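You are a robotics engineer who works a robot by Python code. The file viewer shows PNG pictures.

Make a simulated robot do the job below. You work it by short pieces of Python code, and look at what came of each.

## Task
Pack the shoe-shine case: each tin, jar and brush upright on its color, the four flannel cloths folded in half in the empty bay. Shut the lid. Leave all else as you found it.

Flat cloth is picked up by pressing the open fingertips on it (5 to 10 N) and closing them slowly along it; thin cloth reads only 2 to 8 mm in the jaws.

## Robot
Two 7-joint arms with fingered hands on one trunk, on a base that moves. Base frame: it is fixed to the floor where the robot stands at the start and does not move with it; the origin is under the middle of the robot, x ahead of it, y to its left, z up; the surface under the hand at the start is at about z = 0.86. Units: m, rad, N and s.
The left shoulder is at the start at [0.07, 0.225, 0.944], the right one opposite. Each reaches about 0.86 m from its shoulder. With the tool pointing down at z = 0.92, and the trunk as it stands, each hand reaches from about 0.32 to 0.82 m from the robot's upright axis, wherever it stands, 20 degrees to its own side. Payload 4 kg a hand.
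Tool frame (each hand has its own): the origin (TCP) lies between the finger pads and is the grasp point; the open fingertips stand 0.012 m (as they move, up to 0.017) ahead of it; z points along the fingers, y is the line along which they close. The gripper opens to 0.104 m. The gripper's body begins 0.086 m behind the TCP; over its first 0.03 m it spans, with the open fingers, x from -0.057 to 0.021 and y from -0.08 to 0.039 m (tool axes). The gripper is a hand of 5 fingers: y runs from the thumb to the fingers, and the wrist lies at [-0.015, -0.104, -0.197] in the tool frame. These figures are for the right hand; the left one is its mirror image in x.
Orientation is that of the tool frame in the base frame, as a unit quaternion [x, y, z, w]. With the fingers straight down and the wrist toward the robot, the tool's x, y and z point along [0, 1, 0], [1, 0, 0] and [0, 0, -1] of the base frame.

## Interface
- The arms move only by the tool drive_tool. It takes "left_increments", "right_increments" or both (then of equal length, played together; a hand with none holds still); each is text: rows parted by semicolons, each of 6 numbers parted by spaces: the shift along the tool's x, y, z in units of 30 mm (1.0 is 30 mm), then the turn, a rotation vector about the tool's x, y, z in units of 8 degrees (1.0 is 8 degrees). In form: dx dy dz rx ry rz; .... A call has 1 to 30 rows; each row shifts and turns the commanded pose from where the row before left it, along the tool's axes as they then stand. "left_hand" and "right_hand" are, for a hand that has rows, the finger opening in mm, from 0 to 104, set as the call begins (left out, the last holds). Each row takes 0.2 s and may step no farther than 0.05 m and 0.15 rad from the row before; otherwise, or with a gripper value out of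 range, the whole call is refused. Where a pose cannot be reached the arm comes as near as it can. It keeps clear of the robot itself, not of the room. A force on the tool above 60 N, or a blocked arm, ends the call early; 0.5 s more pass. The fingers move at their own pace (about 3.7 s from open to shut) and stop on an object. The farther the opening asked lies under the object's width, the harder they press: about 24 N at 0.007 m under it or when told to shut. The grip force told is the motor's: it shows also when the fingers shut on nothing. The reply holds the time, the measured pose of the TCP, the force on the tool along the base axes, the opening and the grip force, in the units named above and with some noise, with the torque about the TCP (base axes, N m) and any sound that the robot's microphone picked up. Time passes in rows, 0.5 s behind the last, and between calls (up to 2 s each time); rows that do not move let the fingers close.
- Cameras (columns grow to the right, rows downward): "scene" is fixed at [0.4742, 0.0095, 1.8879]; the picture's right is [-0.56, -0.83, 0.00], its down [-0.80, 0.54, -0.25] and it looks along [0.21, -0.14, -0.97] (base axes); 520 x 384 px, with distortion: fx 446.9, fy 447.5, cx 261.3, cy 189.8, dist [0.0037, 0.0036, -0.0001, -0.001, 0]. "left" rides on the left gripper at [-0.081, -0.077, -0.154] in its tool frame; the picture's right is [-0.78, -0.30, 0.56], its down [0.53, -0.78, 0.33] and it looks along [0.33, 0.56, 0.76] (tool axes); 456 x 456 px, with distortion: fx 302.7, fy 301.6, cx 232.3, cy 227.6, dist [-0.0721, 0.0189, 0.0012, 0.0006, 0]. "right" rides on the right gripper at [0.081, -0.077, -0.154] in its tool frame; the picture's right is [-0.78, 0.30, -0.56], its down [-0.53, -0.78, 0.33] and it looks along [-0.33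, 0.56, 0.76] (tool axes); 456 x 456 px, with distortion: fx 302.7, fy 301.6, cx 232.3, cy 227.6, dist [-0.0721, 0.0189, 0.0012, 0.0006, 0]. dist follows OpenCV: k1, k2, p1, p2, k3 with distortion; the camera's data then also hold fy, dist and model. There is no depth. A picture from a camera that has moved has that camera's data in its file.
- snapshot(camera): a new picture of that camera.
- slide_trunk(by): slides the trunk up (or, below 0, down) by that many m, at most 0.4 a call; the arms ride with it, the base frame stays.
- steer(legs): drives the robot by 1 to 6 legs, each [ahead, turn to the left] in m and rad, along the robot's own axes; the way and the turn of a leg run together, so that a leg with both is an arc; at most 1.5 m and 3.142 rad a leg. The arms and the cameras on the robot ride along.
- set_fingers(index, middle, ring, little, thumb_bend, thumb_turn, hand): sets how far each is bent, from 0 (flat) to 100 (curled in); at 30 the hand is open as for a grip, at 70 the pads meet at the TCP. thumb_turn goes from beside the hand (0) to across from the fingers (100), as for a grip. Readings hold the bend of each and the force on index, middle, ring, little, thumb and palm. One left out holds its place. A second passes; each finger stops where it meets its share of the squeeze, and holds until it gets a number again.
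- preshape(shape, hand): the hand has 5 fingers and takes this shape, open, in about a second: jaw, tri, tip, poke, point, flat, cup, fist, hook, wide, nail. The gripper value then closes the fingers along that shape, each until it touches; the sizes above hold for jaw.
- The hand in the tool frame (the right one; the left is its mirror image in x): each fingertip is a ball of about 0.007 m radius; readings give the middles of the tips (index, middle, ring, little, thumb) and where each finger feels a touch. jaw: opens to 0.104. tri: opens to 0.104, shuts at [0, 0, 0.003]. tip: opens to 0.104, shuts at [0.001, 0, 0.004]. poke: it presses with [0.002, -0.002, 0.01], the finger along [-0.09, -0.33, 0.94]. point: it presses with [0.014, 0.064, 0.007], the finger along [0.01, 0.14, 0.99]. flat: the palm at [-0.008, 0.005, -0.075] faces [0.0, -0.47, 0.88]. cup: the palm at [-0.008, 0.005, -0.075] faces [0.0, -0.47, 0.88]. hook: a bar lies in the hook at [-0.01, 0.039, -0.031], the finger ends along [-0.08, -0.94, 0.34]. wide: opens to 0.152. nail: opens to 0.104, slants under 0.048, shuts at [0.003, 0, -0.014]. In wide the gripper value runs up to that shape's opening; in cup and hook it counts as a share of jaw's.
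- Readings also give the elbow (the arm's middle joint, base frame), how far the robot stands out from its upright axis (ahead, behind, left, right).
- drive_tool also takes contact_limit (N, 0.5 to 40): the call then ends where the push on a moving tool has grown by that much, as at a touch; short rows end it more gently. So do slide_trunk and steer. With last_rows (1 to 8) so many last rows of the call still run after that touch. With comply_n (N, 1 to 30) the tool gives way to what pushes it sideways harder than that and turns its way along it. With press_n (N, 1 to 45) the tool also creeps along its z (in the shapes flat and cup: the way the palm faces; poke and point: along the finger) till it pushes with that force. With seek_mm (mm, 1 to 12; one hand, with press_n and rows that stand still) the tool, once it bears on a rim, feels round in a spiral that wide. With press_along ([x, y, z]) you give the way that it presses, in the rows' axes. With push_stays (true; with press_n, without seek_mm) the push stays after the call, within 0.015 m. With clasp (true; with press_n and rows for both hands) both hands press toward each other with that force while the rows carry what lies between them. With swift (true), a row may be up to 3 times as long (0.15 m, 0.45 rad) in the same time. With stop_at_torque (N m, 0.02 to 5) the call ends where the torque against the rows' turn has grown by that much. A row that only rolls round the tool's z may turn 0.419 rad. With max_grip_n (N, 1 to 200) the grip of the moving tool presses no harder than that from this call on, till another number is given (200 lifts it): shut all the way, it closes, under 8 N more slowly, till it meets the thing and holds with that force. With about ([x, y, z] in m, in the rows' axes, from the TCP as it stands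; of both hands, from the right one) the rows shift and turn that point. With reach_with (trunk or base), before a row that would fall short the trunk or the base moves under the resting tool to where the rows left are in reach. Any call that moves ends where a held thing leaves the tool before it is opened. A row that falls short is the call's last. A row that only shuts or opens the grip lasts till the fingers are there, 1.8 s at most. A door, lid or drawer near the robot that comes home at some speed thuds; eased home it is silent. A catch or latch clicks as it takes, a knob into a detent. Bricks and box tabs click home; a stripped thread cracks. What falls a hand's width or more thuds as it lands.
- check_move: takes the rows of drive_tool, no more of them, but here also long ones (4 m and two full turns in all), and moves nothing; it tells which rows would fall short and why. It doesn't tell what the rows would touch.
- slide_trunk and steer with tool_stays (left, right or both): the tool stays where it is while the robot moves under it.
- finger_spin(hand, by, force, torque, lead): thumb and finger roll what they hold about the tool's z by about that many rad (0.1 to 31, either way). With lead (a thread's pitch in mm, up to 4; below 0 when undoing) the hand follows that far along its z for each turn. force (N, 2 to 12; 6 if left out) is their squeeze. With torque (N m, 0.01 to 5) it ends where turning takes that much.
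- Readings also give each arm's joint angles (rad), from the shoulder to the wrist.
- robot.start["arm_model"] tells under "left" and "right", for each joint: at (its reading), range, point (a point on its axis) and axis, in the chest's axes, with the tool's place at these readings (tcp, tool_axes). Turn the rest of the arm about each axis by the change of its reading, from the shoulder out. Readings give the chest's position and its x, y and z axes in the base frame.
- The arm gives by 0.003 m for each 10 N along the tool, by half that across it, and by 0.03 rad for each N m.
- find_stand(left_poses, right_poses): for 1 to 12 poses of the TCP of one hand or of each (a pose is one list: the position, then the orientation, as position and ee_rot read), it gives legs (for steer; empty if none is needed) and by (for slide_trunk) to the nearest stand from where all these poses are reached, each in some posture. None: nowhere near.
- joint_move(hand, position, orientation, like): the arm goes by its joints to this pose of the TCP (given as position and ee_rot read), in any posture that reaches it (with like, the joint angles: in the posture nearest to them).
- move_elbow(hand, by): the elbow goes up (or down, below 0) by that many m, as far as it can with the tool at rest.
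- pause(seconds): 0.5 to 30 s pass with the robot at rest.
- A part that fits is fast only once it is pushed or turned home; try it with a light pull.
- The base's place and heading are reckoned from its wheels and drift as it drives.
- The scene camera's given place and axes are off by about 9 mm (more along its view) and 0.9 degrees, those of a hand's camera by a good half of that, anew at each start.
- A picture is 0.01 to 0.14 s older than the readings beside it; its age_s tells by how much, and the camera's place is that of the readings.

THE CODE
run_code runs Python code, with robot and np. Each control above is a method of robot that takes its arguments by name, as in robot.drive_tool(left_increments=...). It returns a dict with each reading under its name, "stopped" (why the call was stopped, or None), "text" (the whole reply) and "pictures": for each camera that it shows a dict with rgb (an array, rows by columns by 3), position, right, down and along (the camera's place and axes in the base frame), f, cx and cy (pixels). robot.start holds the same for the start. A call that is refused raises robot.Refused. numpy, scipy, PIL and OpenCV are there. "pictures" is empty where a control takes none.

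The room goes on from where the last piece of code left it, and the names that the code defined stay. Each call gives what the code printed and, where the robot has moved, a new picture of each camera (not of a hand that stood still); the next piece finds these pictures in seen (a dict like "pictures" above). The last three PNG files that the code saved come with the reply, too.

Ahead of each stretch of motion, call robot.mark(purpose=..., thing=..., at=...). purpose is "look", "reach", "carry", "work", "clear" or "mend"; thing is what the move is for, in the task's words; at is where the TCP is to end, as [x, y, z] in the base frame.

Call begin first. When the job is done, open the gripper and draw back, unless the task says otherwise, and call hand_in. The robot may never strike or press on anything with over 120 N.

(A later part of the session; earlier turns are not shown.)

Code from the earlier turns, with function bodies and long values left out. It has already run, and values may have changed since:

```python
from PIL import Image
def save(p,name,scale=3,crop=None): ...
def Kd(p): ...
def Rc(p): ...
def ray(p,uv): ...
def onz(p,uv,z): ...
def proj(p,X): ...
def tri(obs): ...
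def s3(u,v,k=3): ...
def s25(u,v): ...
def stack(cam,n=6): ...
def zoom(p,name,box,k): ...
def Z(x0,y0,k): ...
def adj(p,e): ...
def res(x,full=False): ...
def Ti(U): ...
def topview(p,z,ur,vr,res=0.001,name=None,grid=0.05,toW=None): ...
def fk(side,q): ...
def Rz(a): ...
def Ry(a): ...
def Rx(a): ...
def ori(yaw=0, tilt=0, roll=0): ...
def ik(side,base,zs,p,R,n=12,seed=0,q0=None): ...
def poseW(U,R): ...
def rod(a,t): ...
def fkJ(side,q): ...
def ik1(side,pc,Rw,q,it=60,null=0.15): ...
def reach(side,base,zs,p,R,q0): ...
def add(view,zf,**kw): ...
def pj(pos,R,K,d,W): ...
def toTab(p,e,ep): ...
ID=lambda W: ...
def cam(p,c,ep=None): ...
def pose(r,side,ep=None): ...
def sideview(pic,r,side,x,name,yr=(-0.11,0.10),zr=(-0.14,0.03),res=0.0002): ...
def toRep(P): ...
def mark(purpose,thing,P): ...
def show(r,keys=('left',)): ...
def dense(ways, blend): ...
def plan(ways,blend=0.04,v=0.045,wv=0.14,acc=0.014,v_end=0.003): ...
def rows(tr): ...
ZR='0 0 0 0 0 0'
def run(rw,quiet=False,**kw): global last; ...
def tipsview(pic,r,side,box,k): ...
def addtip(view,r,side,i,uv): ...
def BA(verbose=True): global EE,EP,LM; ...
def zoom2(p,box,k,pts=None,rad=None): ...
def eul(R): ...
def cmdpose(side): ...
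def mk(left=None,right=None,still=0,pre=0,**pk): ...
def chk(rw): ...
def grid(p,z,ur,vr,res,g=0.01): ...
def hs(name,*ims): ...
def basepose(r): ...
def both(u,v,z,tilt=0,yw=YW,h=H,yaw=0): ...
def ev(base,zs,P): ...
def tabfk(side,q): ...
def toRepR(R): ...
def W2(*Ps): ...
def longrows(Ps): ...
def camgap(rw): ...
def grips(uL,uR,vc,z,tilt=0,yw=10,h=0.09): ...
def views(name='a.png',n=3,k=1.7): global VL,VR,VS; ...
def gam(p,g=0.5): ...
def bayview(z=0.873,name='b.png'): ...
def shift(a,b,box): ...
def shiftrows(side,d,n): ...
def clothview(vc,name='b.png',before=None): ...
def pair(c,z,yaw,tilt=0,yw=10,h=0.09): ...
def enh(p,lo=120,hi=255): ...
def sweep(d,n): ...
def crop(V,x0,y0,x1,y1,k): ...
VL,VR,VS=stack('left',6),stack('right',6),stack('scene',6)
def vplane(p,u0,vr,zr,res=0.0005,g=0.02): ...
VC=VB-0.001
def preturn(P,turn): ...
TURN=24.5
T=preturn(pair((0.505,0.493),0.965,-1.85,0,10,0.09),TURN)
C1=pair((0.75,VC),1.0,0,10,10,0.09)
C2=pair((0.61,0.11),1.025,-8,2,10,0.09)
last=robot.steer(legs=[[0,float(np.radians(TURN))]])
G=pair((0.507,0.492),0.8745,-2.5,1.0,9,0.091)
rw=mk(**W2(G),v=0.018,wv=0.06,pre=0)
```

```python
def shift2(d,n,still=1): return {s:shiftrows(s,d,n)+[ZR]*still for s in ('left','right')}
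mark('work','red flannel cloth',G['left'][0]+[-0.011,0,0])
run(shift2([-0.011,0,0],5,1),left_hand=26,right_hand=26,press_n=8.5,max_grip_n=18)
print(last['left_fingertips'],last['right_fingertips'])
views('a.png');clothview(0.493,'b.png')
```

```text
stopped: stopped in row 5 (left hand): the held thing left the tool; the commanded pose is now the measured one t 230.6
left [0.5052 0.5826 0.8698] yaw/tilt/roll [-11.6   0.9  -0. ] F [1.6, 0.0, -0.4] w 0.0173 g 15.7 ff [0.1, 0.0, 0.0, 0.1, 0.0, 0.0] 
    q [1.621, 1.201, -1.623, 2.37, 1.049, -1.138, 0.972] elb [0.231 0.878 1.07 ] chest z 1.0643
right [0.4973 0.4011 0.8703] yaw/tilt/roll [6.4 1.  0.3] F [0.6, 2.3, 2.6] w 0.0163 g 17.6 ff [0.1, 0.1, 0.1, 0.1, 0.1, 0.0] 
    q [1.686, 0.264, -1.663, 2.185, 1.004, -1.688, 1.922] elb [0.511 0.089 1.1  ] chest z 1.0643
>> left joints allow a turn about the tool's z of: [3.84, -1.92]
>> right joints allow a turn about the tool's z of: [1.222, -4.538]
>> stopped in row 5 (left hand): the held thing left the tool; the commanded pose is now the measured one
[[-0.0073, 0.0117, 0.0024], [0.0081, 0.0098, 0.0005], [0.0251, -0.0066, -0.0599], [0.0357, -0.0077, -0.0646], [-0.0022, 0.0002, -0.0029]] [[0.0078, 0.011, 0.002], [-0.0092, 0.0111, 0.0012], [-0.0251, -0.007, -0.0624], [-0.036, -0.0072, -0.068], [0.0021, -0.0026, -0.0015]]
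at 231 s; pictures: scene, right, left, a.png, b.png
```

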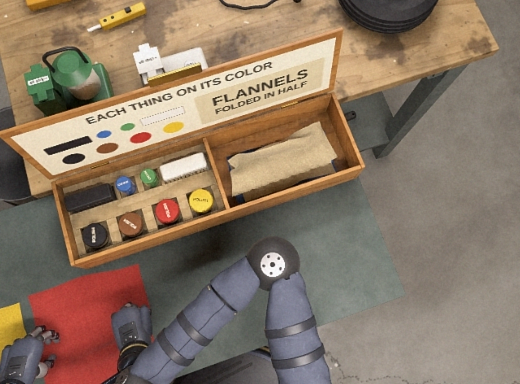

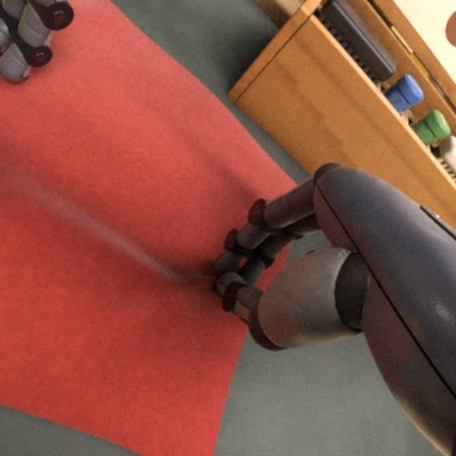

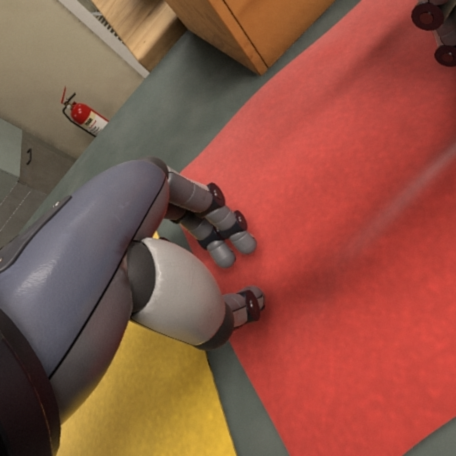

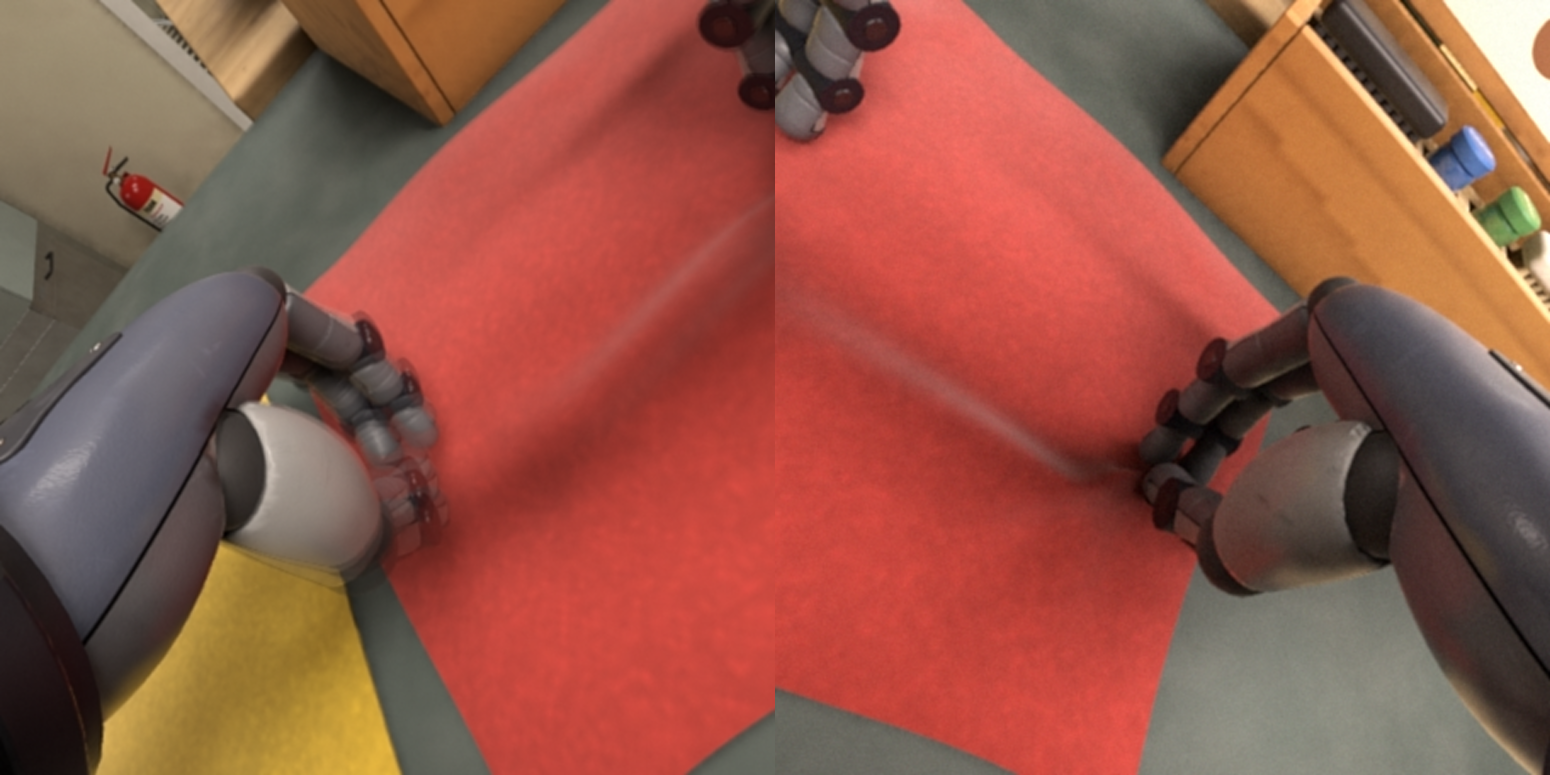

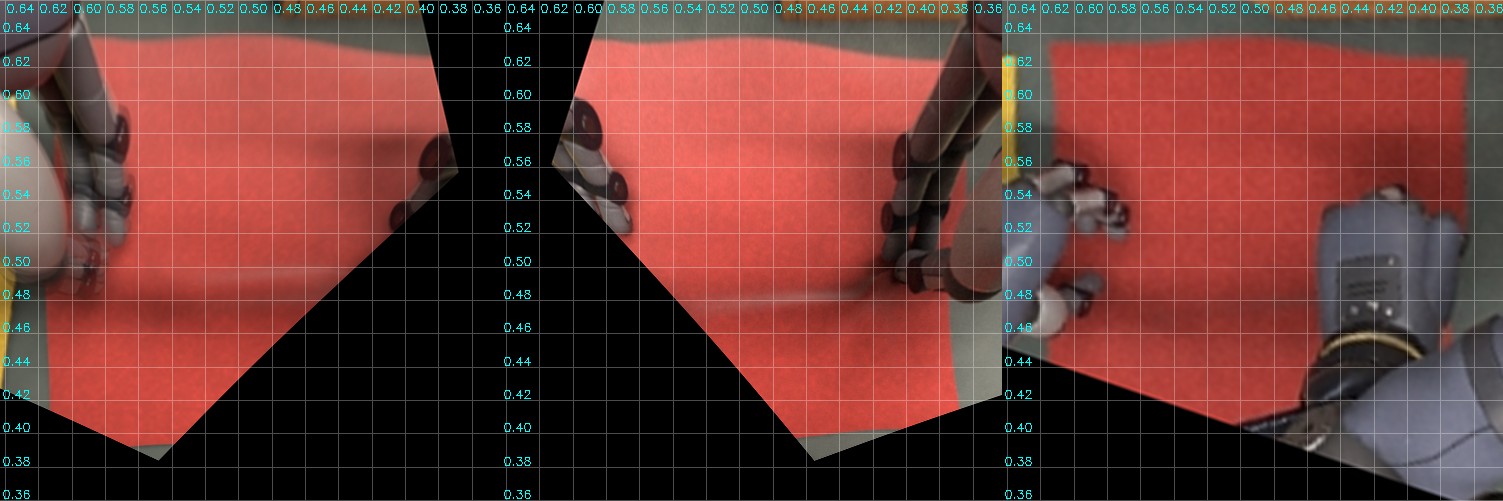

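```python
pl,Rl=cmdpose('left');pr,Rr=cmdpose('right');print(pl,pr)
Rl=ori(-11.5,1.5);Rr=ori(6.5,1.5)
Lw=[(np.array([0.507,0.583,0.881]),Rl),(np.array([0.513,0.583,0.881]),Rl),(np.array([0.513,0.583,0.8745]),Rl)]
Rw=[(np.array([0.503,0.401,0.881]),Rr),(np.array([0.515,0.401,0.881]),Rr),(np.array([0.515,0.401,0.8745]),Rr)]
rw=mk(left=Lw,right=Rw,v=0.005,blend=0.004)
chk(rw);print(camgap(rw))
mark('mend','red flannel cloth',Lw[-1][0])
run(rw,quiet=True,left_hand=50,right_hand=36);print(last['stopped'])
run({'left':[ZR]*5,'right':[ZR]*5},press_n=7)
print(last['left_fingertips'],last['right_fingertips'],last['left_mean force'],last['right_mean force'])
views('a.png');clothview(0.493,'b.png')
```

```text
[0.5056 0.5828 0.8699] [0.4975 0.4007 0.87  ]
6 rows; ['every row is in reach']
0.051
None
stopped: None t 234.2
left [0.5123 0.582  0.8727] yaw/tilt/roll [-11.7   1.2  -0.1] F [1.1, -0.7, 8.4] w 0.0499 g 0.1 ff [0.0, 0.0, 0.0, 0.1, 0.0, 0.0] 
    q [1.616, 1.185, -1.611, 2.344, 1.054, -1.133, 0.96] elb [0.235 0.876 1.07 ] chest z 1.0645
right [0.5141 0.4017 0.8728] yaw/tilt/roll [6.4 1.2 0.2] F [1.9, 0.2, 8.8] w 0.0362 g 0.0 ff [0.0, 0.1, 0.1, 0.0, 0.0, 0.0] 
    q [1.684, 0.281, -1.66, 2.14, 0.995, -1.66, 1.862] elb [0.51  0.083 1.099] chest z 1.0645
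>> left joints allow a turn about the tool's z of: [3.84, -1.92]
>> right joints allow a turn about the tool's z of: [1.396, -4.538]
[[-0.0086, 0.0323, 0.0046], [0.0089, 0.032, 0.0039], [0.0234, -0.0066, -0.0557], [0.0373, -0.0081, -0.0619], [0.0006, -0.0326, 0.003]] [[0.0076, 0.0248, 0.0032], [-0.0084, 0.0251, 0.0044], [-0.0245, -0.0072, -0.0557], [-0.0361, -0.0095, -0.0617], [0.0004, -0.0247, 0.0024]] [1.54, -0.33, 5.14] [1.59, 0.54, 6.29]
at 234 s; pictures: scene, right, left, a.png, b.png
```

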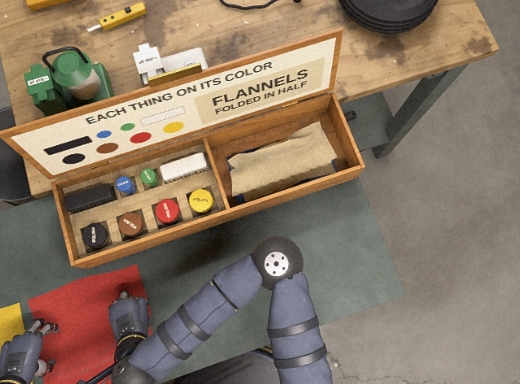

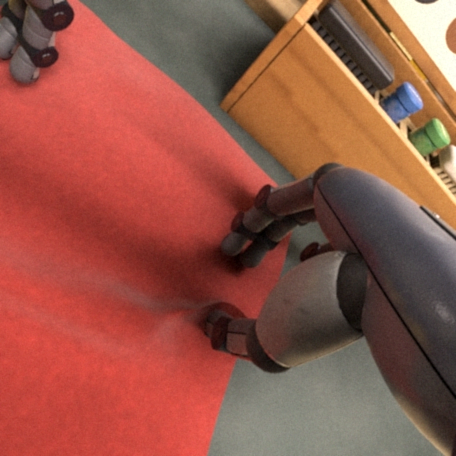

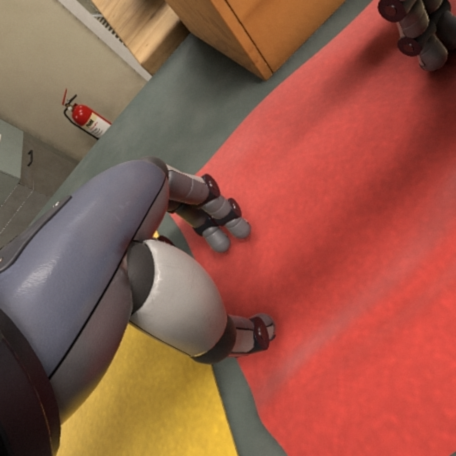

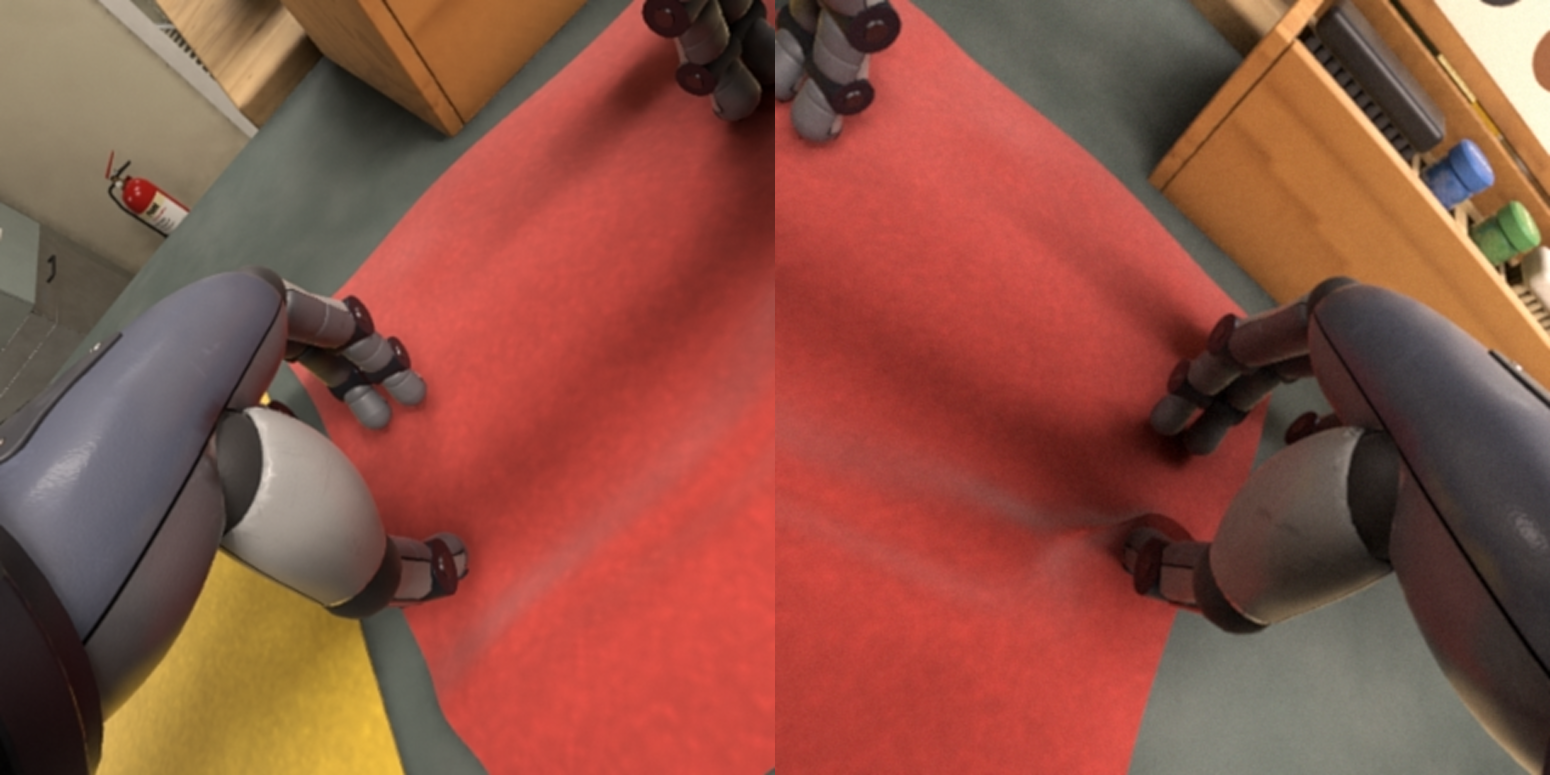

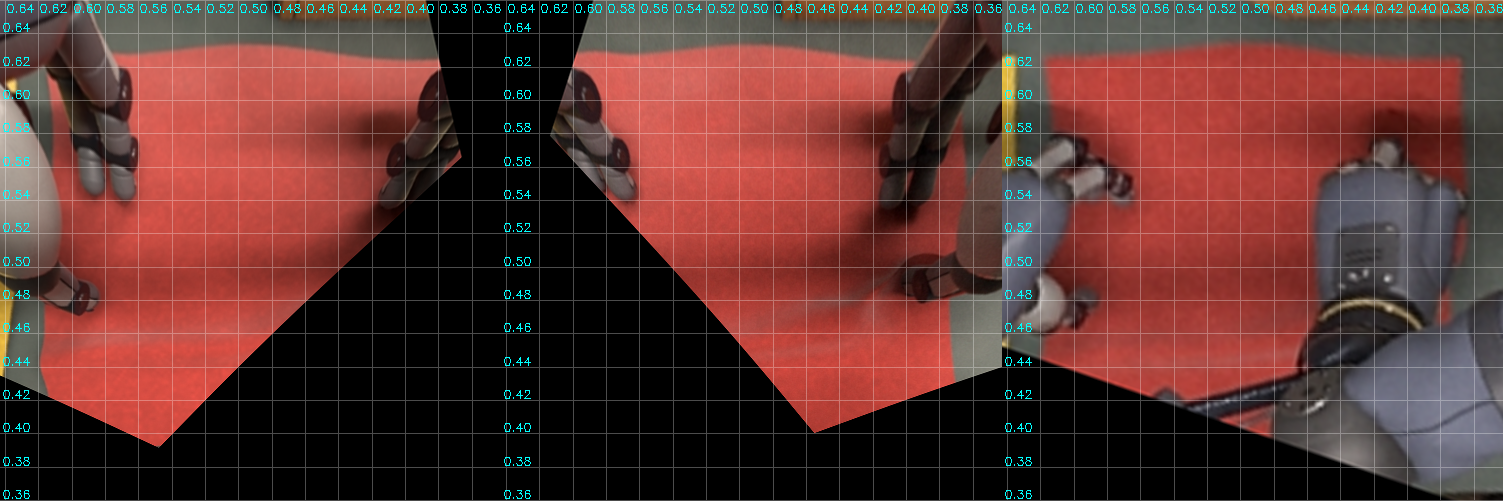

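```python
p,R=cmdpose('right')
mark('work','red flannel cloth',p+[0.005,0,0])
run({'right':shiftrows('right',[0.005,0,0],4)+[ZR]*3},right_hand=0,press_n=8.5,max_grip_n=18)
print(last['right_fingertips'])
views('a.png');clothview(0.493,'b.png')
```

```text
stopped: None t 236.1
right [0.5175 0.4013 0.872 ] yaw/tilt/roll [ 6.5  1.1 -0. ] F [-2.0, 1.1, 4.1] w 0.0053 g 18.0 ff [0.0, 0.0, 0.0, 0.1, 0.0, 0.0] 
    q [1.682, 0.286, -1.662, 2.131, 0.993, -1.651, 1.85] elb [0.511 0.081 1.098] chest z 1.0644
>> right joints allow a turn about the tool's z of: [1.396, -4.363]
[[0.008, -0.0004, 0.0022], [-0.0092, -0.0017, 0.0028], [-0.0245, -0.0072, -0.0557], [-0.0357, -0.0078, -0.0637], [0.0, -0.0181, 0.0023]]
at 237 s; pictures: scene, right, a.png, b.png
```

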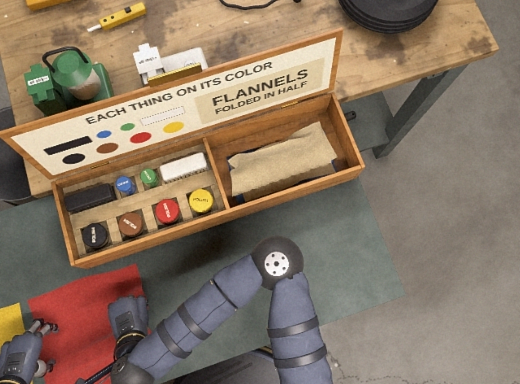

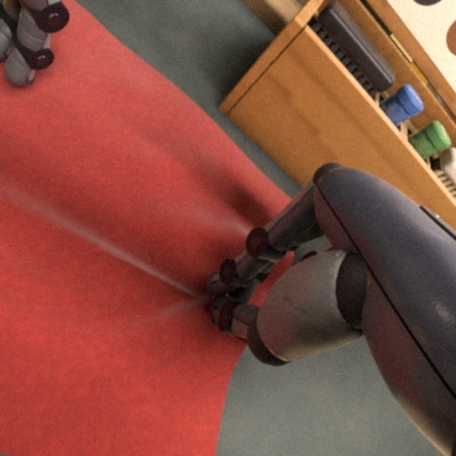

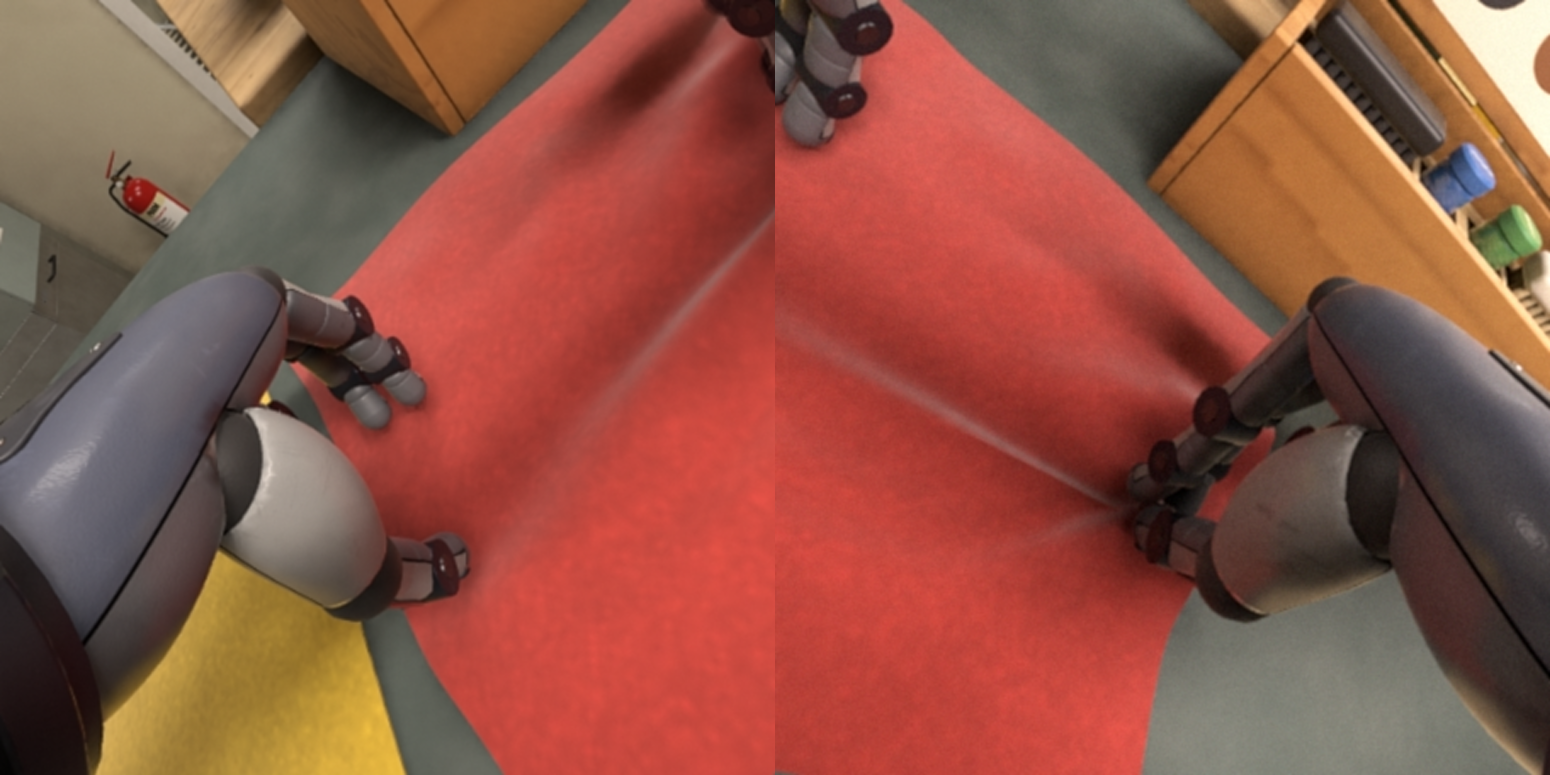

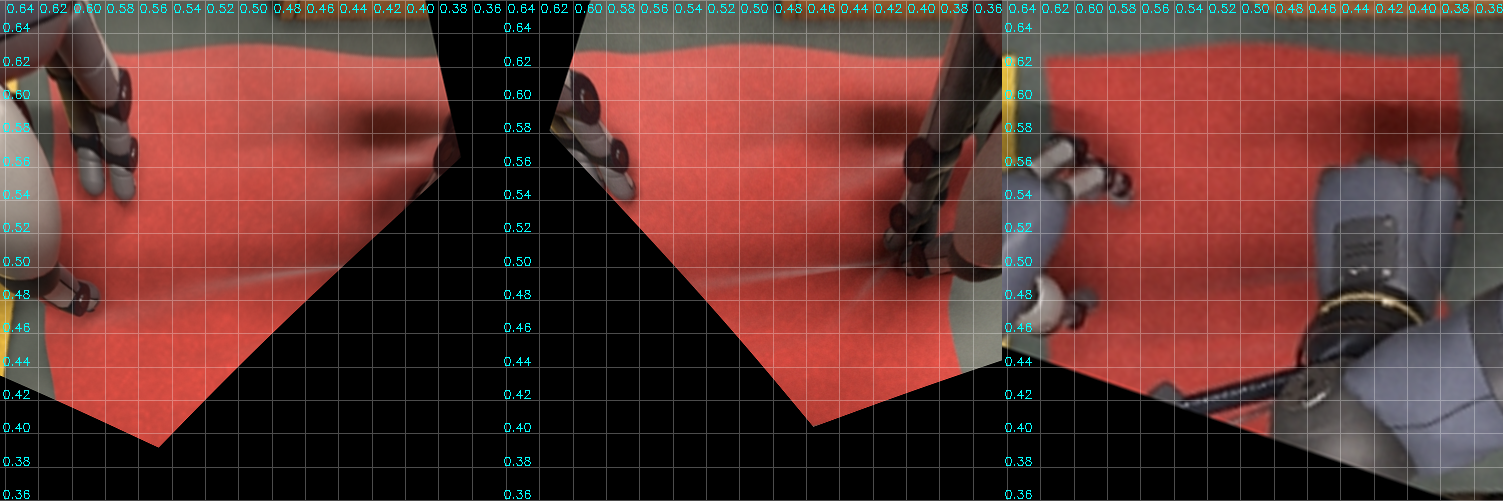

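```python
pl,Rl=cmdpose('left');pr,Rr=cmdpose('right');print(pl,pr)
Lw=[(np.array([0.512,0.583,0.890]),Rl),(np.array([0.488,0.583,0.893]),Rl)]
Rw=[(np.array([pr[0],pr[1],0.884]),Rr),(np.array([pr[0]-0.008,pr[1],0.896]),Rr)]
rw=mk(left=Lw,right=Rw,v=0.008,blend=0.006)
chk(rw);print(camgap(rw))
mark('mend','red flannel cloth',Lw[-1][0])
run(rw)
print(last['right_fingertips'])
views('a.png');clothview(0.493,'b.png')
```

```text
[0.5131 0.5829 0.8696] [0.5199 0.4012 0.8685]
6 rows; ['every row is in reach']
0.052
stopped: None t 238.9
left [0.4876 0.5827 0.893 ] yaw/tilt/roll [-11.6   1.4  -0.1] F [2.0, 0.8, 0.2] w 0.0502 g 0.1 ff [0.0, 0.1, 0.1, 0.1, 0.1, 0.1] 
    q [1.655, 1.243, -1.564, 2.429, 1.117, -1.185, 0.965] elb [0.217 0.882 1.075] chest z 1.0644
right [0.5112 0.4011 0.8965] yaw/tilt/roll [ 6.5  1.4 -0.2] F [2.6, 1.2, -1.9] w 0.0 g 18.0 ff [0.1, 0.0, 0.0, 0.1, 0.1, 0.0] 
    q [1.719, 0.283, -1.606, 2.149, 1.052, -1.696, 1.848] elb [0.509 0.082 1.111] chest z 1.0644
>> left joints allow a turn about the tool's z of: [3.84, -1.92]
>> right joints allow a turn about the tool's z of: [1.396, -4.363]
[[0.0058, -0.0038, 0.0015], [-0.0086, -0.0028, 0.0027], [-0.0242, -0.0033, -0.0651], [-0.0379, -0.0062, -0.0709], [-0.0011, -0.0165, 0.0022]]
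at 239 s; pictures: scene, right, left, a.png, b.png
```

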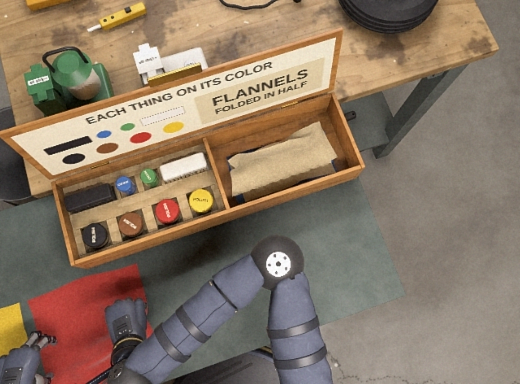

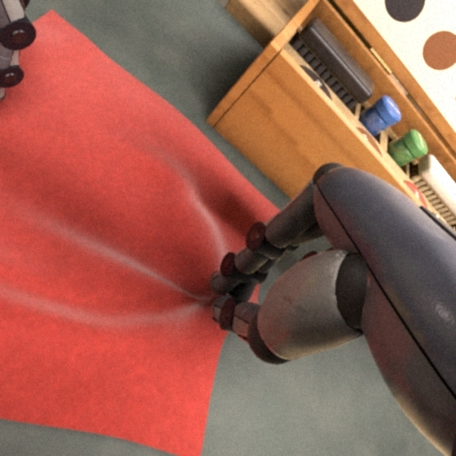

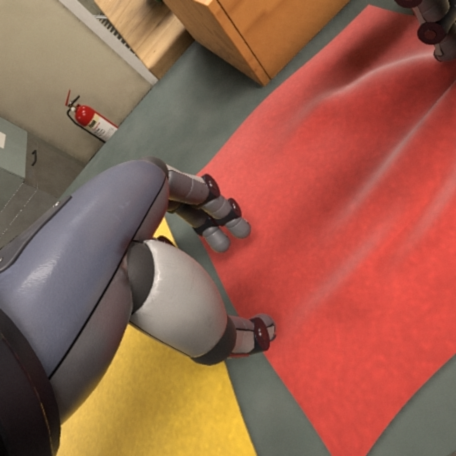

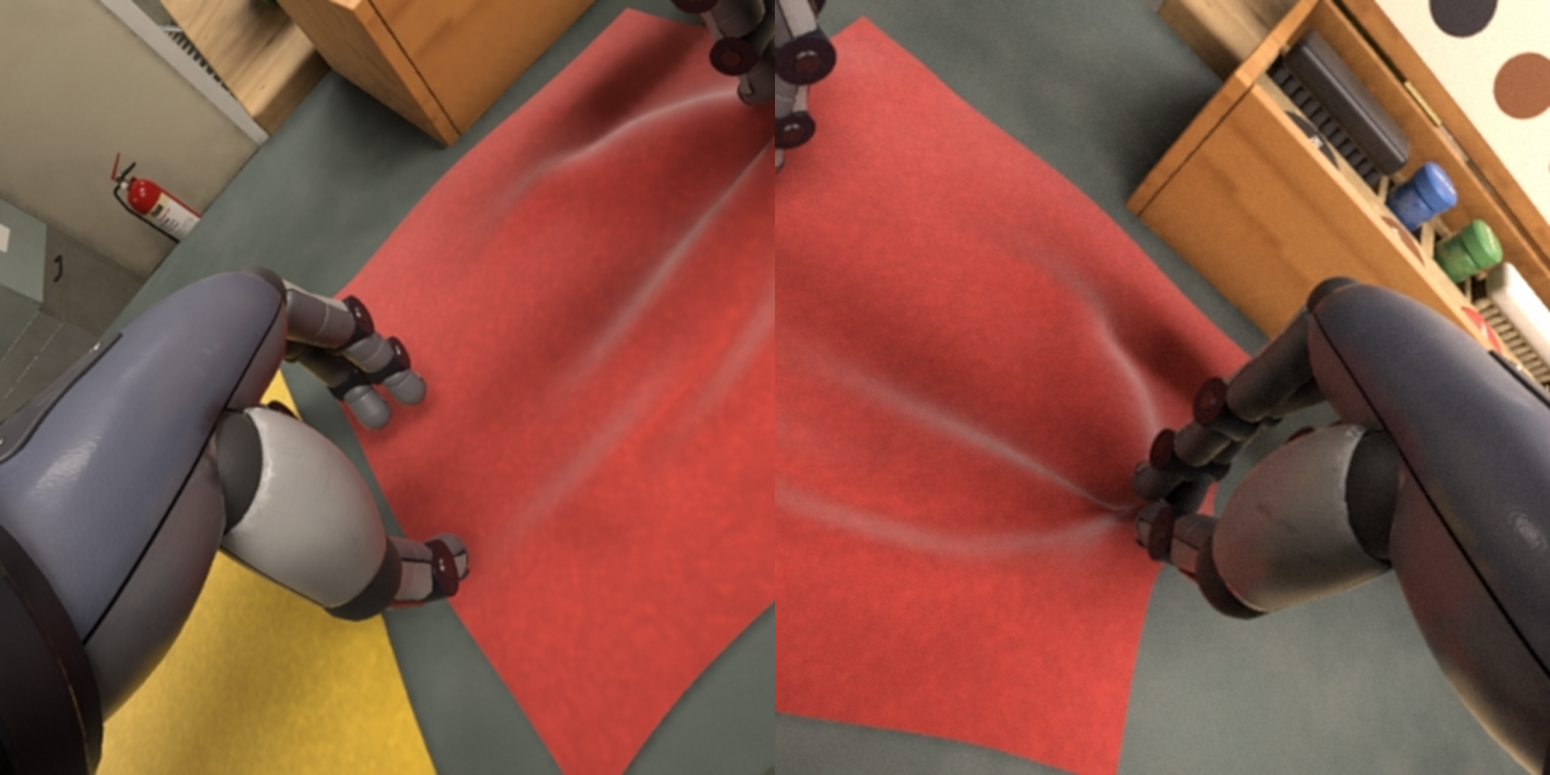

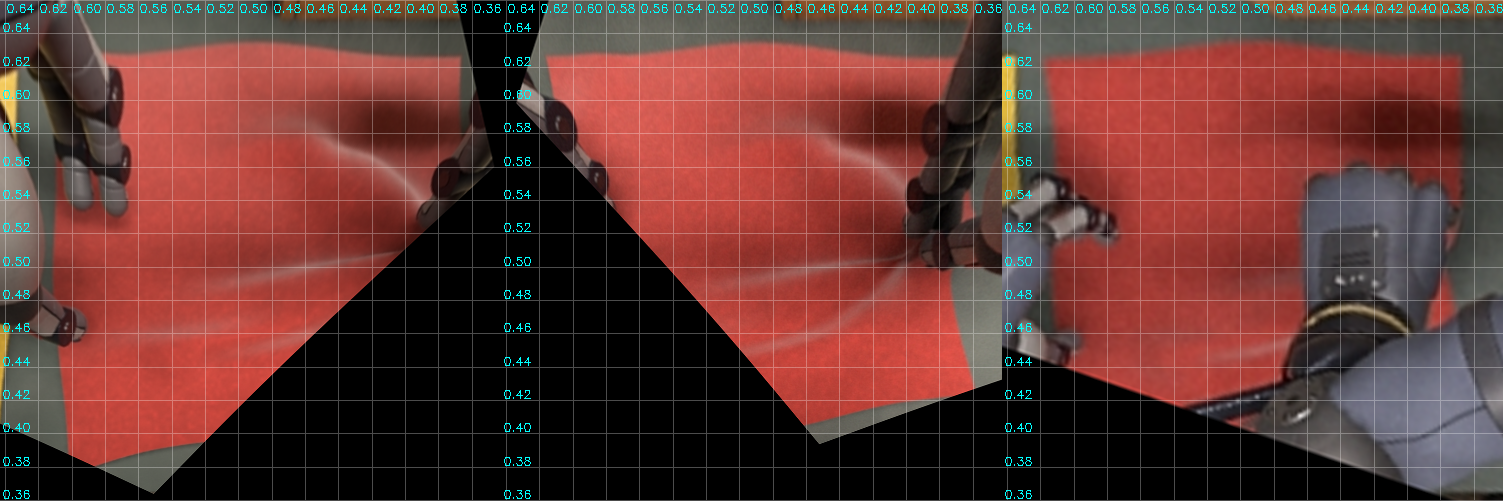

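```python
tl=np.array([0.489,0.582,0.8745]);R=ori(-10,1.5)
rw=mk(left=[(tl,R)],v=0.008)
mark('reach','red flannel cloth',tl)
run(rw,quiet=True,left_hand=55)
run({'left':[ZR]*5},press_n=8)
print(last['left_fingertips'],last['left_mean force'])
mark('work','red flannel cloth',tl+[0.015,0,0])
run({'left':shiftrows('left',[0.015,-0.001,0],5)+[ZR]},left_hand=28,press_n=8,max_grip_n=18)
print(last['left_fingertips'])
views('a.png');clothview(0.493,'b.png')
```

```text
stopped: None t 241.5
left [0.489  0.5814 0.8726] yaw/tilt/roll [-9.9  1.2 -0.2] F [1.8, 1.3, 7.1] w 0.055 g 0.0 ff [0.1, 0.1, 0.0, 0.1, 0.0, 0.2] 
    q [1.599, 1.227, -1.59, 2.431, 1.028, -1.178, 1.026] elb [0.223 0.88  1.068] chest z 1.0645
>> left joints allow a turn about the tool's z of: [4.014, -1.745]
[[-0.0084, 0.034, 0.0032], [0.0092, 0.0355, 0.0043], [0.0234, -0.0066, -0.0557], [0.0373, -0.0081, -0.0619], [-0.0005, -0.0369, 0.0029]] [1.85, 0.78, 5.39]
stopped: None t 243.2
left [0.5045 0.5806 0.8696] yaw/tilt/roll [-9.9  1.3 -0.1] F [-0.2, -0.2, 6.6] w 0.0252 g 0.0 ff [0.0, 0.0, 0.1, 0.0, 0.1, 0.0] 
    q [1.588, 1.194, -1.588, 2.384, 1.021, -1.166, 1.016] elb [0.233 0.877 1.067] chest z 1.0643
>> left joints allow a turn about the tool's z of: [3.84, -1.92]
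[[-0.0084, 0.0108, 0.0021], [0.0089, 0.0151, 0.0019], [0.0243, -0.0075, -0.058], [0.0358, -0.0081, -0.064], [-0.0016, -0.0126, -0.0001]]
at 244 s; pictures: scene, left, a.png, b.png
```

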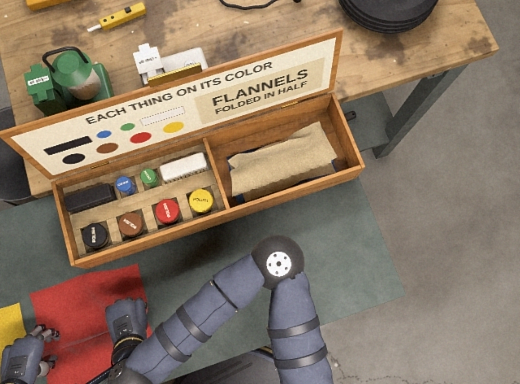

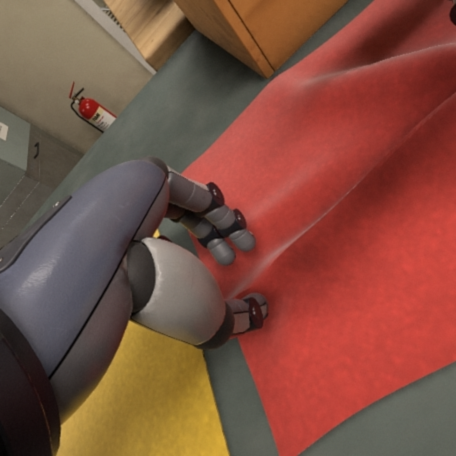

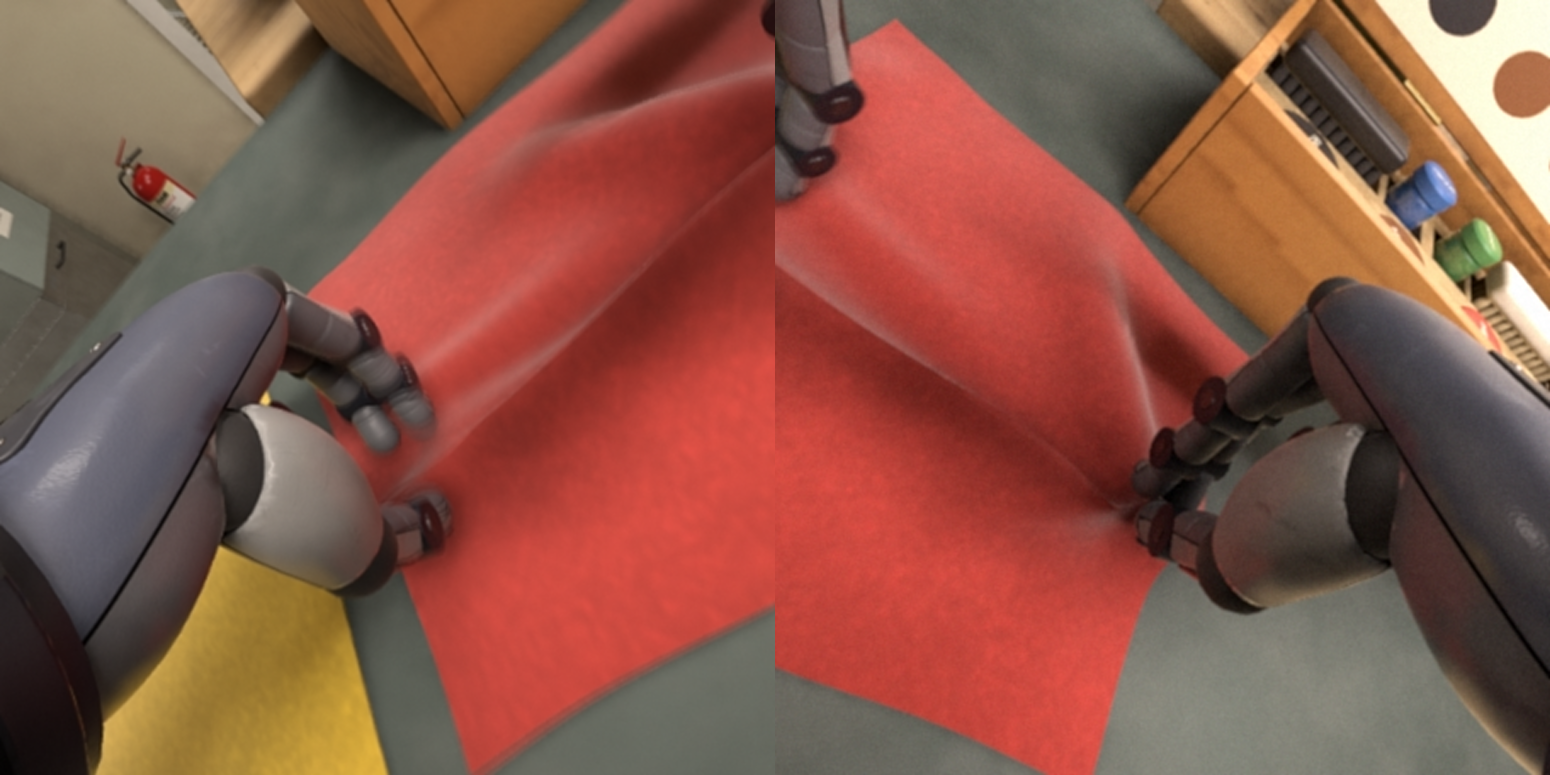

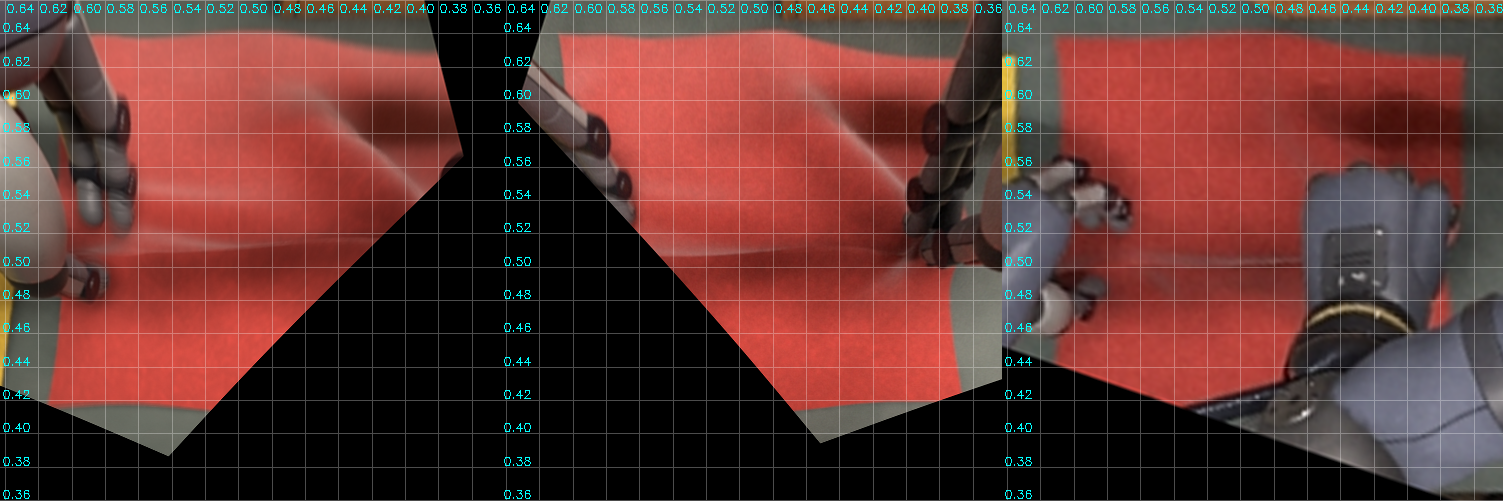

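```python
pl,Rl=cmdpose('left');pr,Rr=cmdpose('right');print(pl,pr)
Rl=ori(-10,1.5);Rr=ori(6.5,1.5)
rw=mk(left=[(np.array([0.507,0.581,0.885]),Rl)],right=[(np.array([0.519,0.401,0.884]),Rr)],v=0.008)
mark('mend','red flannel cloth',[0.5335,0.578,0.8745])
run(rw,quiet=True);print(last['stopped'])
Lw=[(np.array([0.5335,0.578,0.885]),Rl),(np.array([0.5335,0.578,0.8745]),Rl)]
Rw=[(np.array([0.529,0.402,0.885]),Rr),(np.array([0.529,0.402,0.8745]),Rr)]
rw=mk(left=Lw,right=Rw,v=0.0045,blend=0.004)
print(len(rw['left']),camgap(rw))
```

```text
[0.5042 0.5807 0.8695] [0.5119 0.401  0.896 ]
None
8 0.042
at 245 s; pictures: scene, right, left
```

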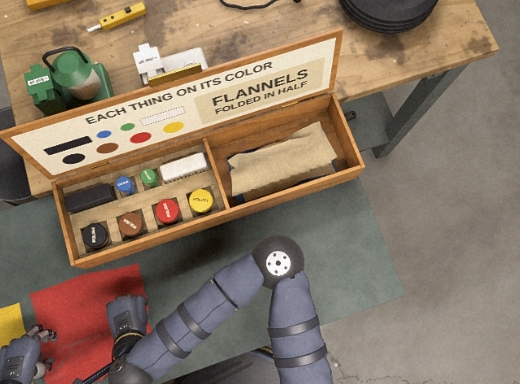

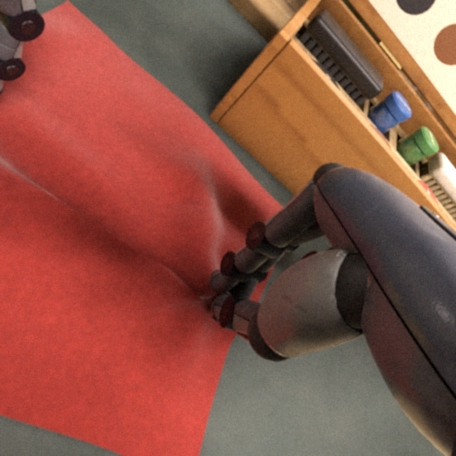

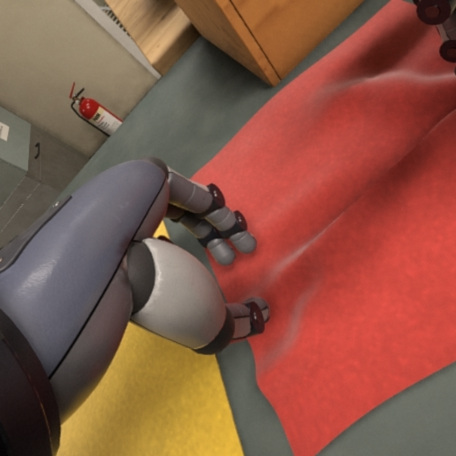

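```python
show(last,('left','right'))
VL,VR,VS=stack('left',6),stack('right',6),stack('scene',4)
def red(V):
    q=dict(V);a=np.asarray(V['rgb'],float);q['rgb']=np.clip((a-[110,20,20])*[2.2,2.5,2.5],0,255);return q
hs('a.png',crop(red(VL),180,100,456,456,2.6),crop(red(VR),0,100,276,456,2.6))
clothview(0.493,'b.png')
```

```text
stopped: None t 245.2
left [0.5065 0.5807 0.885 ] yaw/tilt/roll [-9.9  1.4 -0.2] F [0.5, 1.7, -1.2] w 0.0278 g 0.2 ff [0.0, 0.0, 0.0, 0.1, 0.0, 0.1] 
    q [1.618, 1.189, -1.562, 2.375, 1.073, -1.189, 0.997] elb [0.234 0.877 1.071] chest z 1.0644
right [0.519  0.4011 0.8843] yaw/tilt/roll [ 6.5  1.4 -0.2] F [1.4, 0.2, -0.1] w 0.0 g 18.0 ff [0.0, 0.0, 0.0, 0.1, 0.0, 0.1] 
    q [1.696, 0.288, -1.632, 2.131, 1.016, -1.674, 1.836] elb [0.51  0.08  1.104] chest z 1.0644
>> left joints allow a turn about the tool's z of: [3.84, -1.92]
>> right joints allow a turn about the tool's z of: [1.396, -4.363]
at 245 s; pictures: a.png, b.png
```

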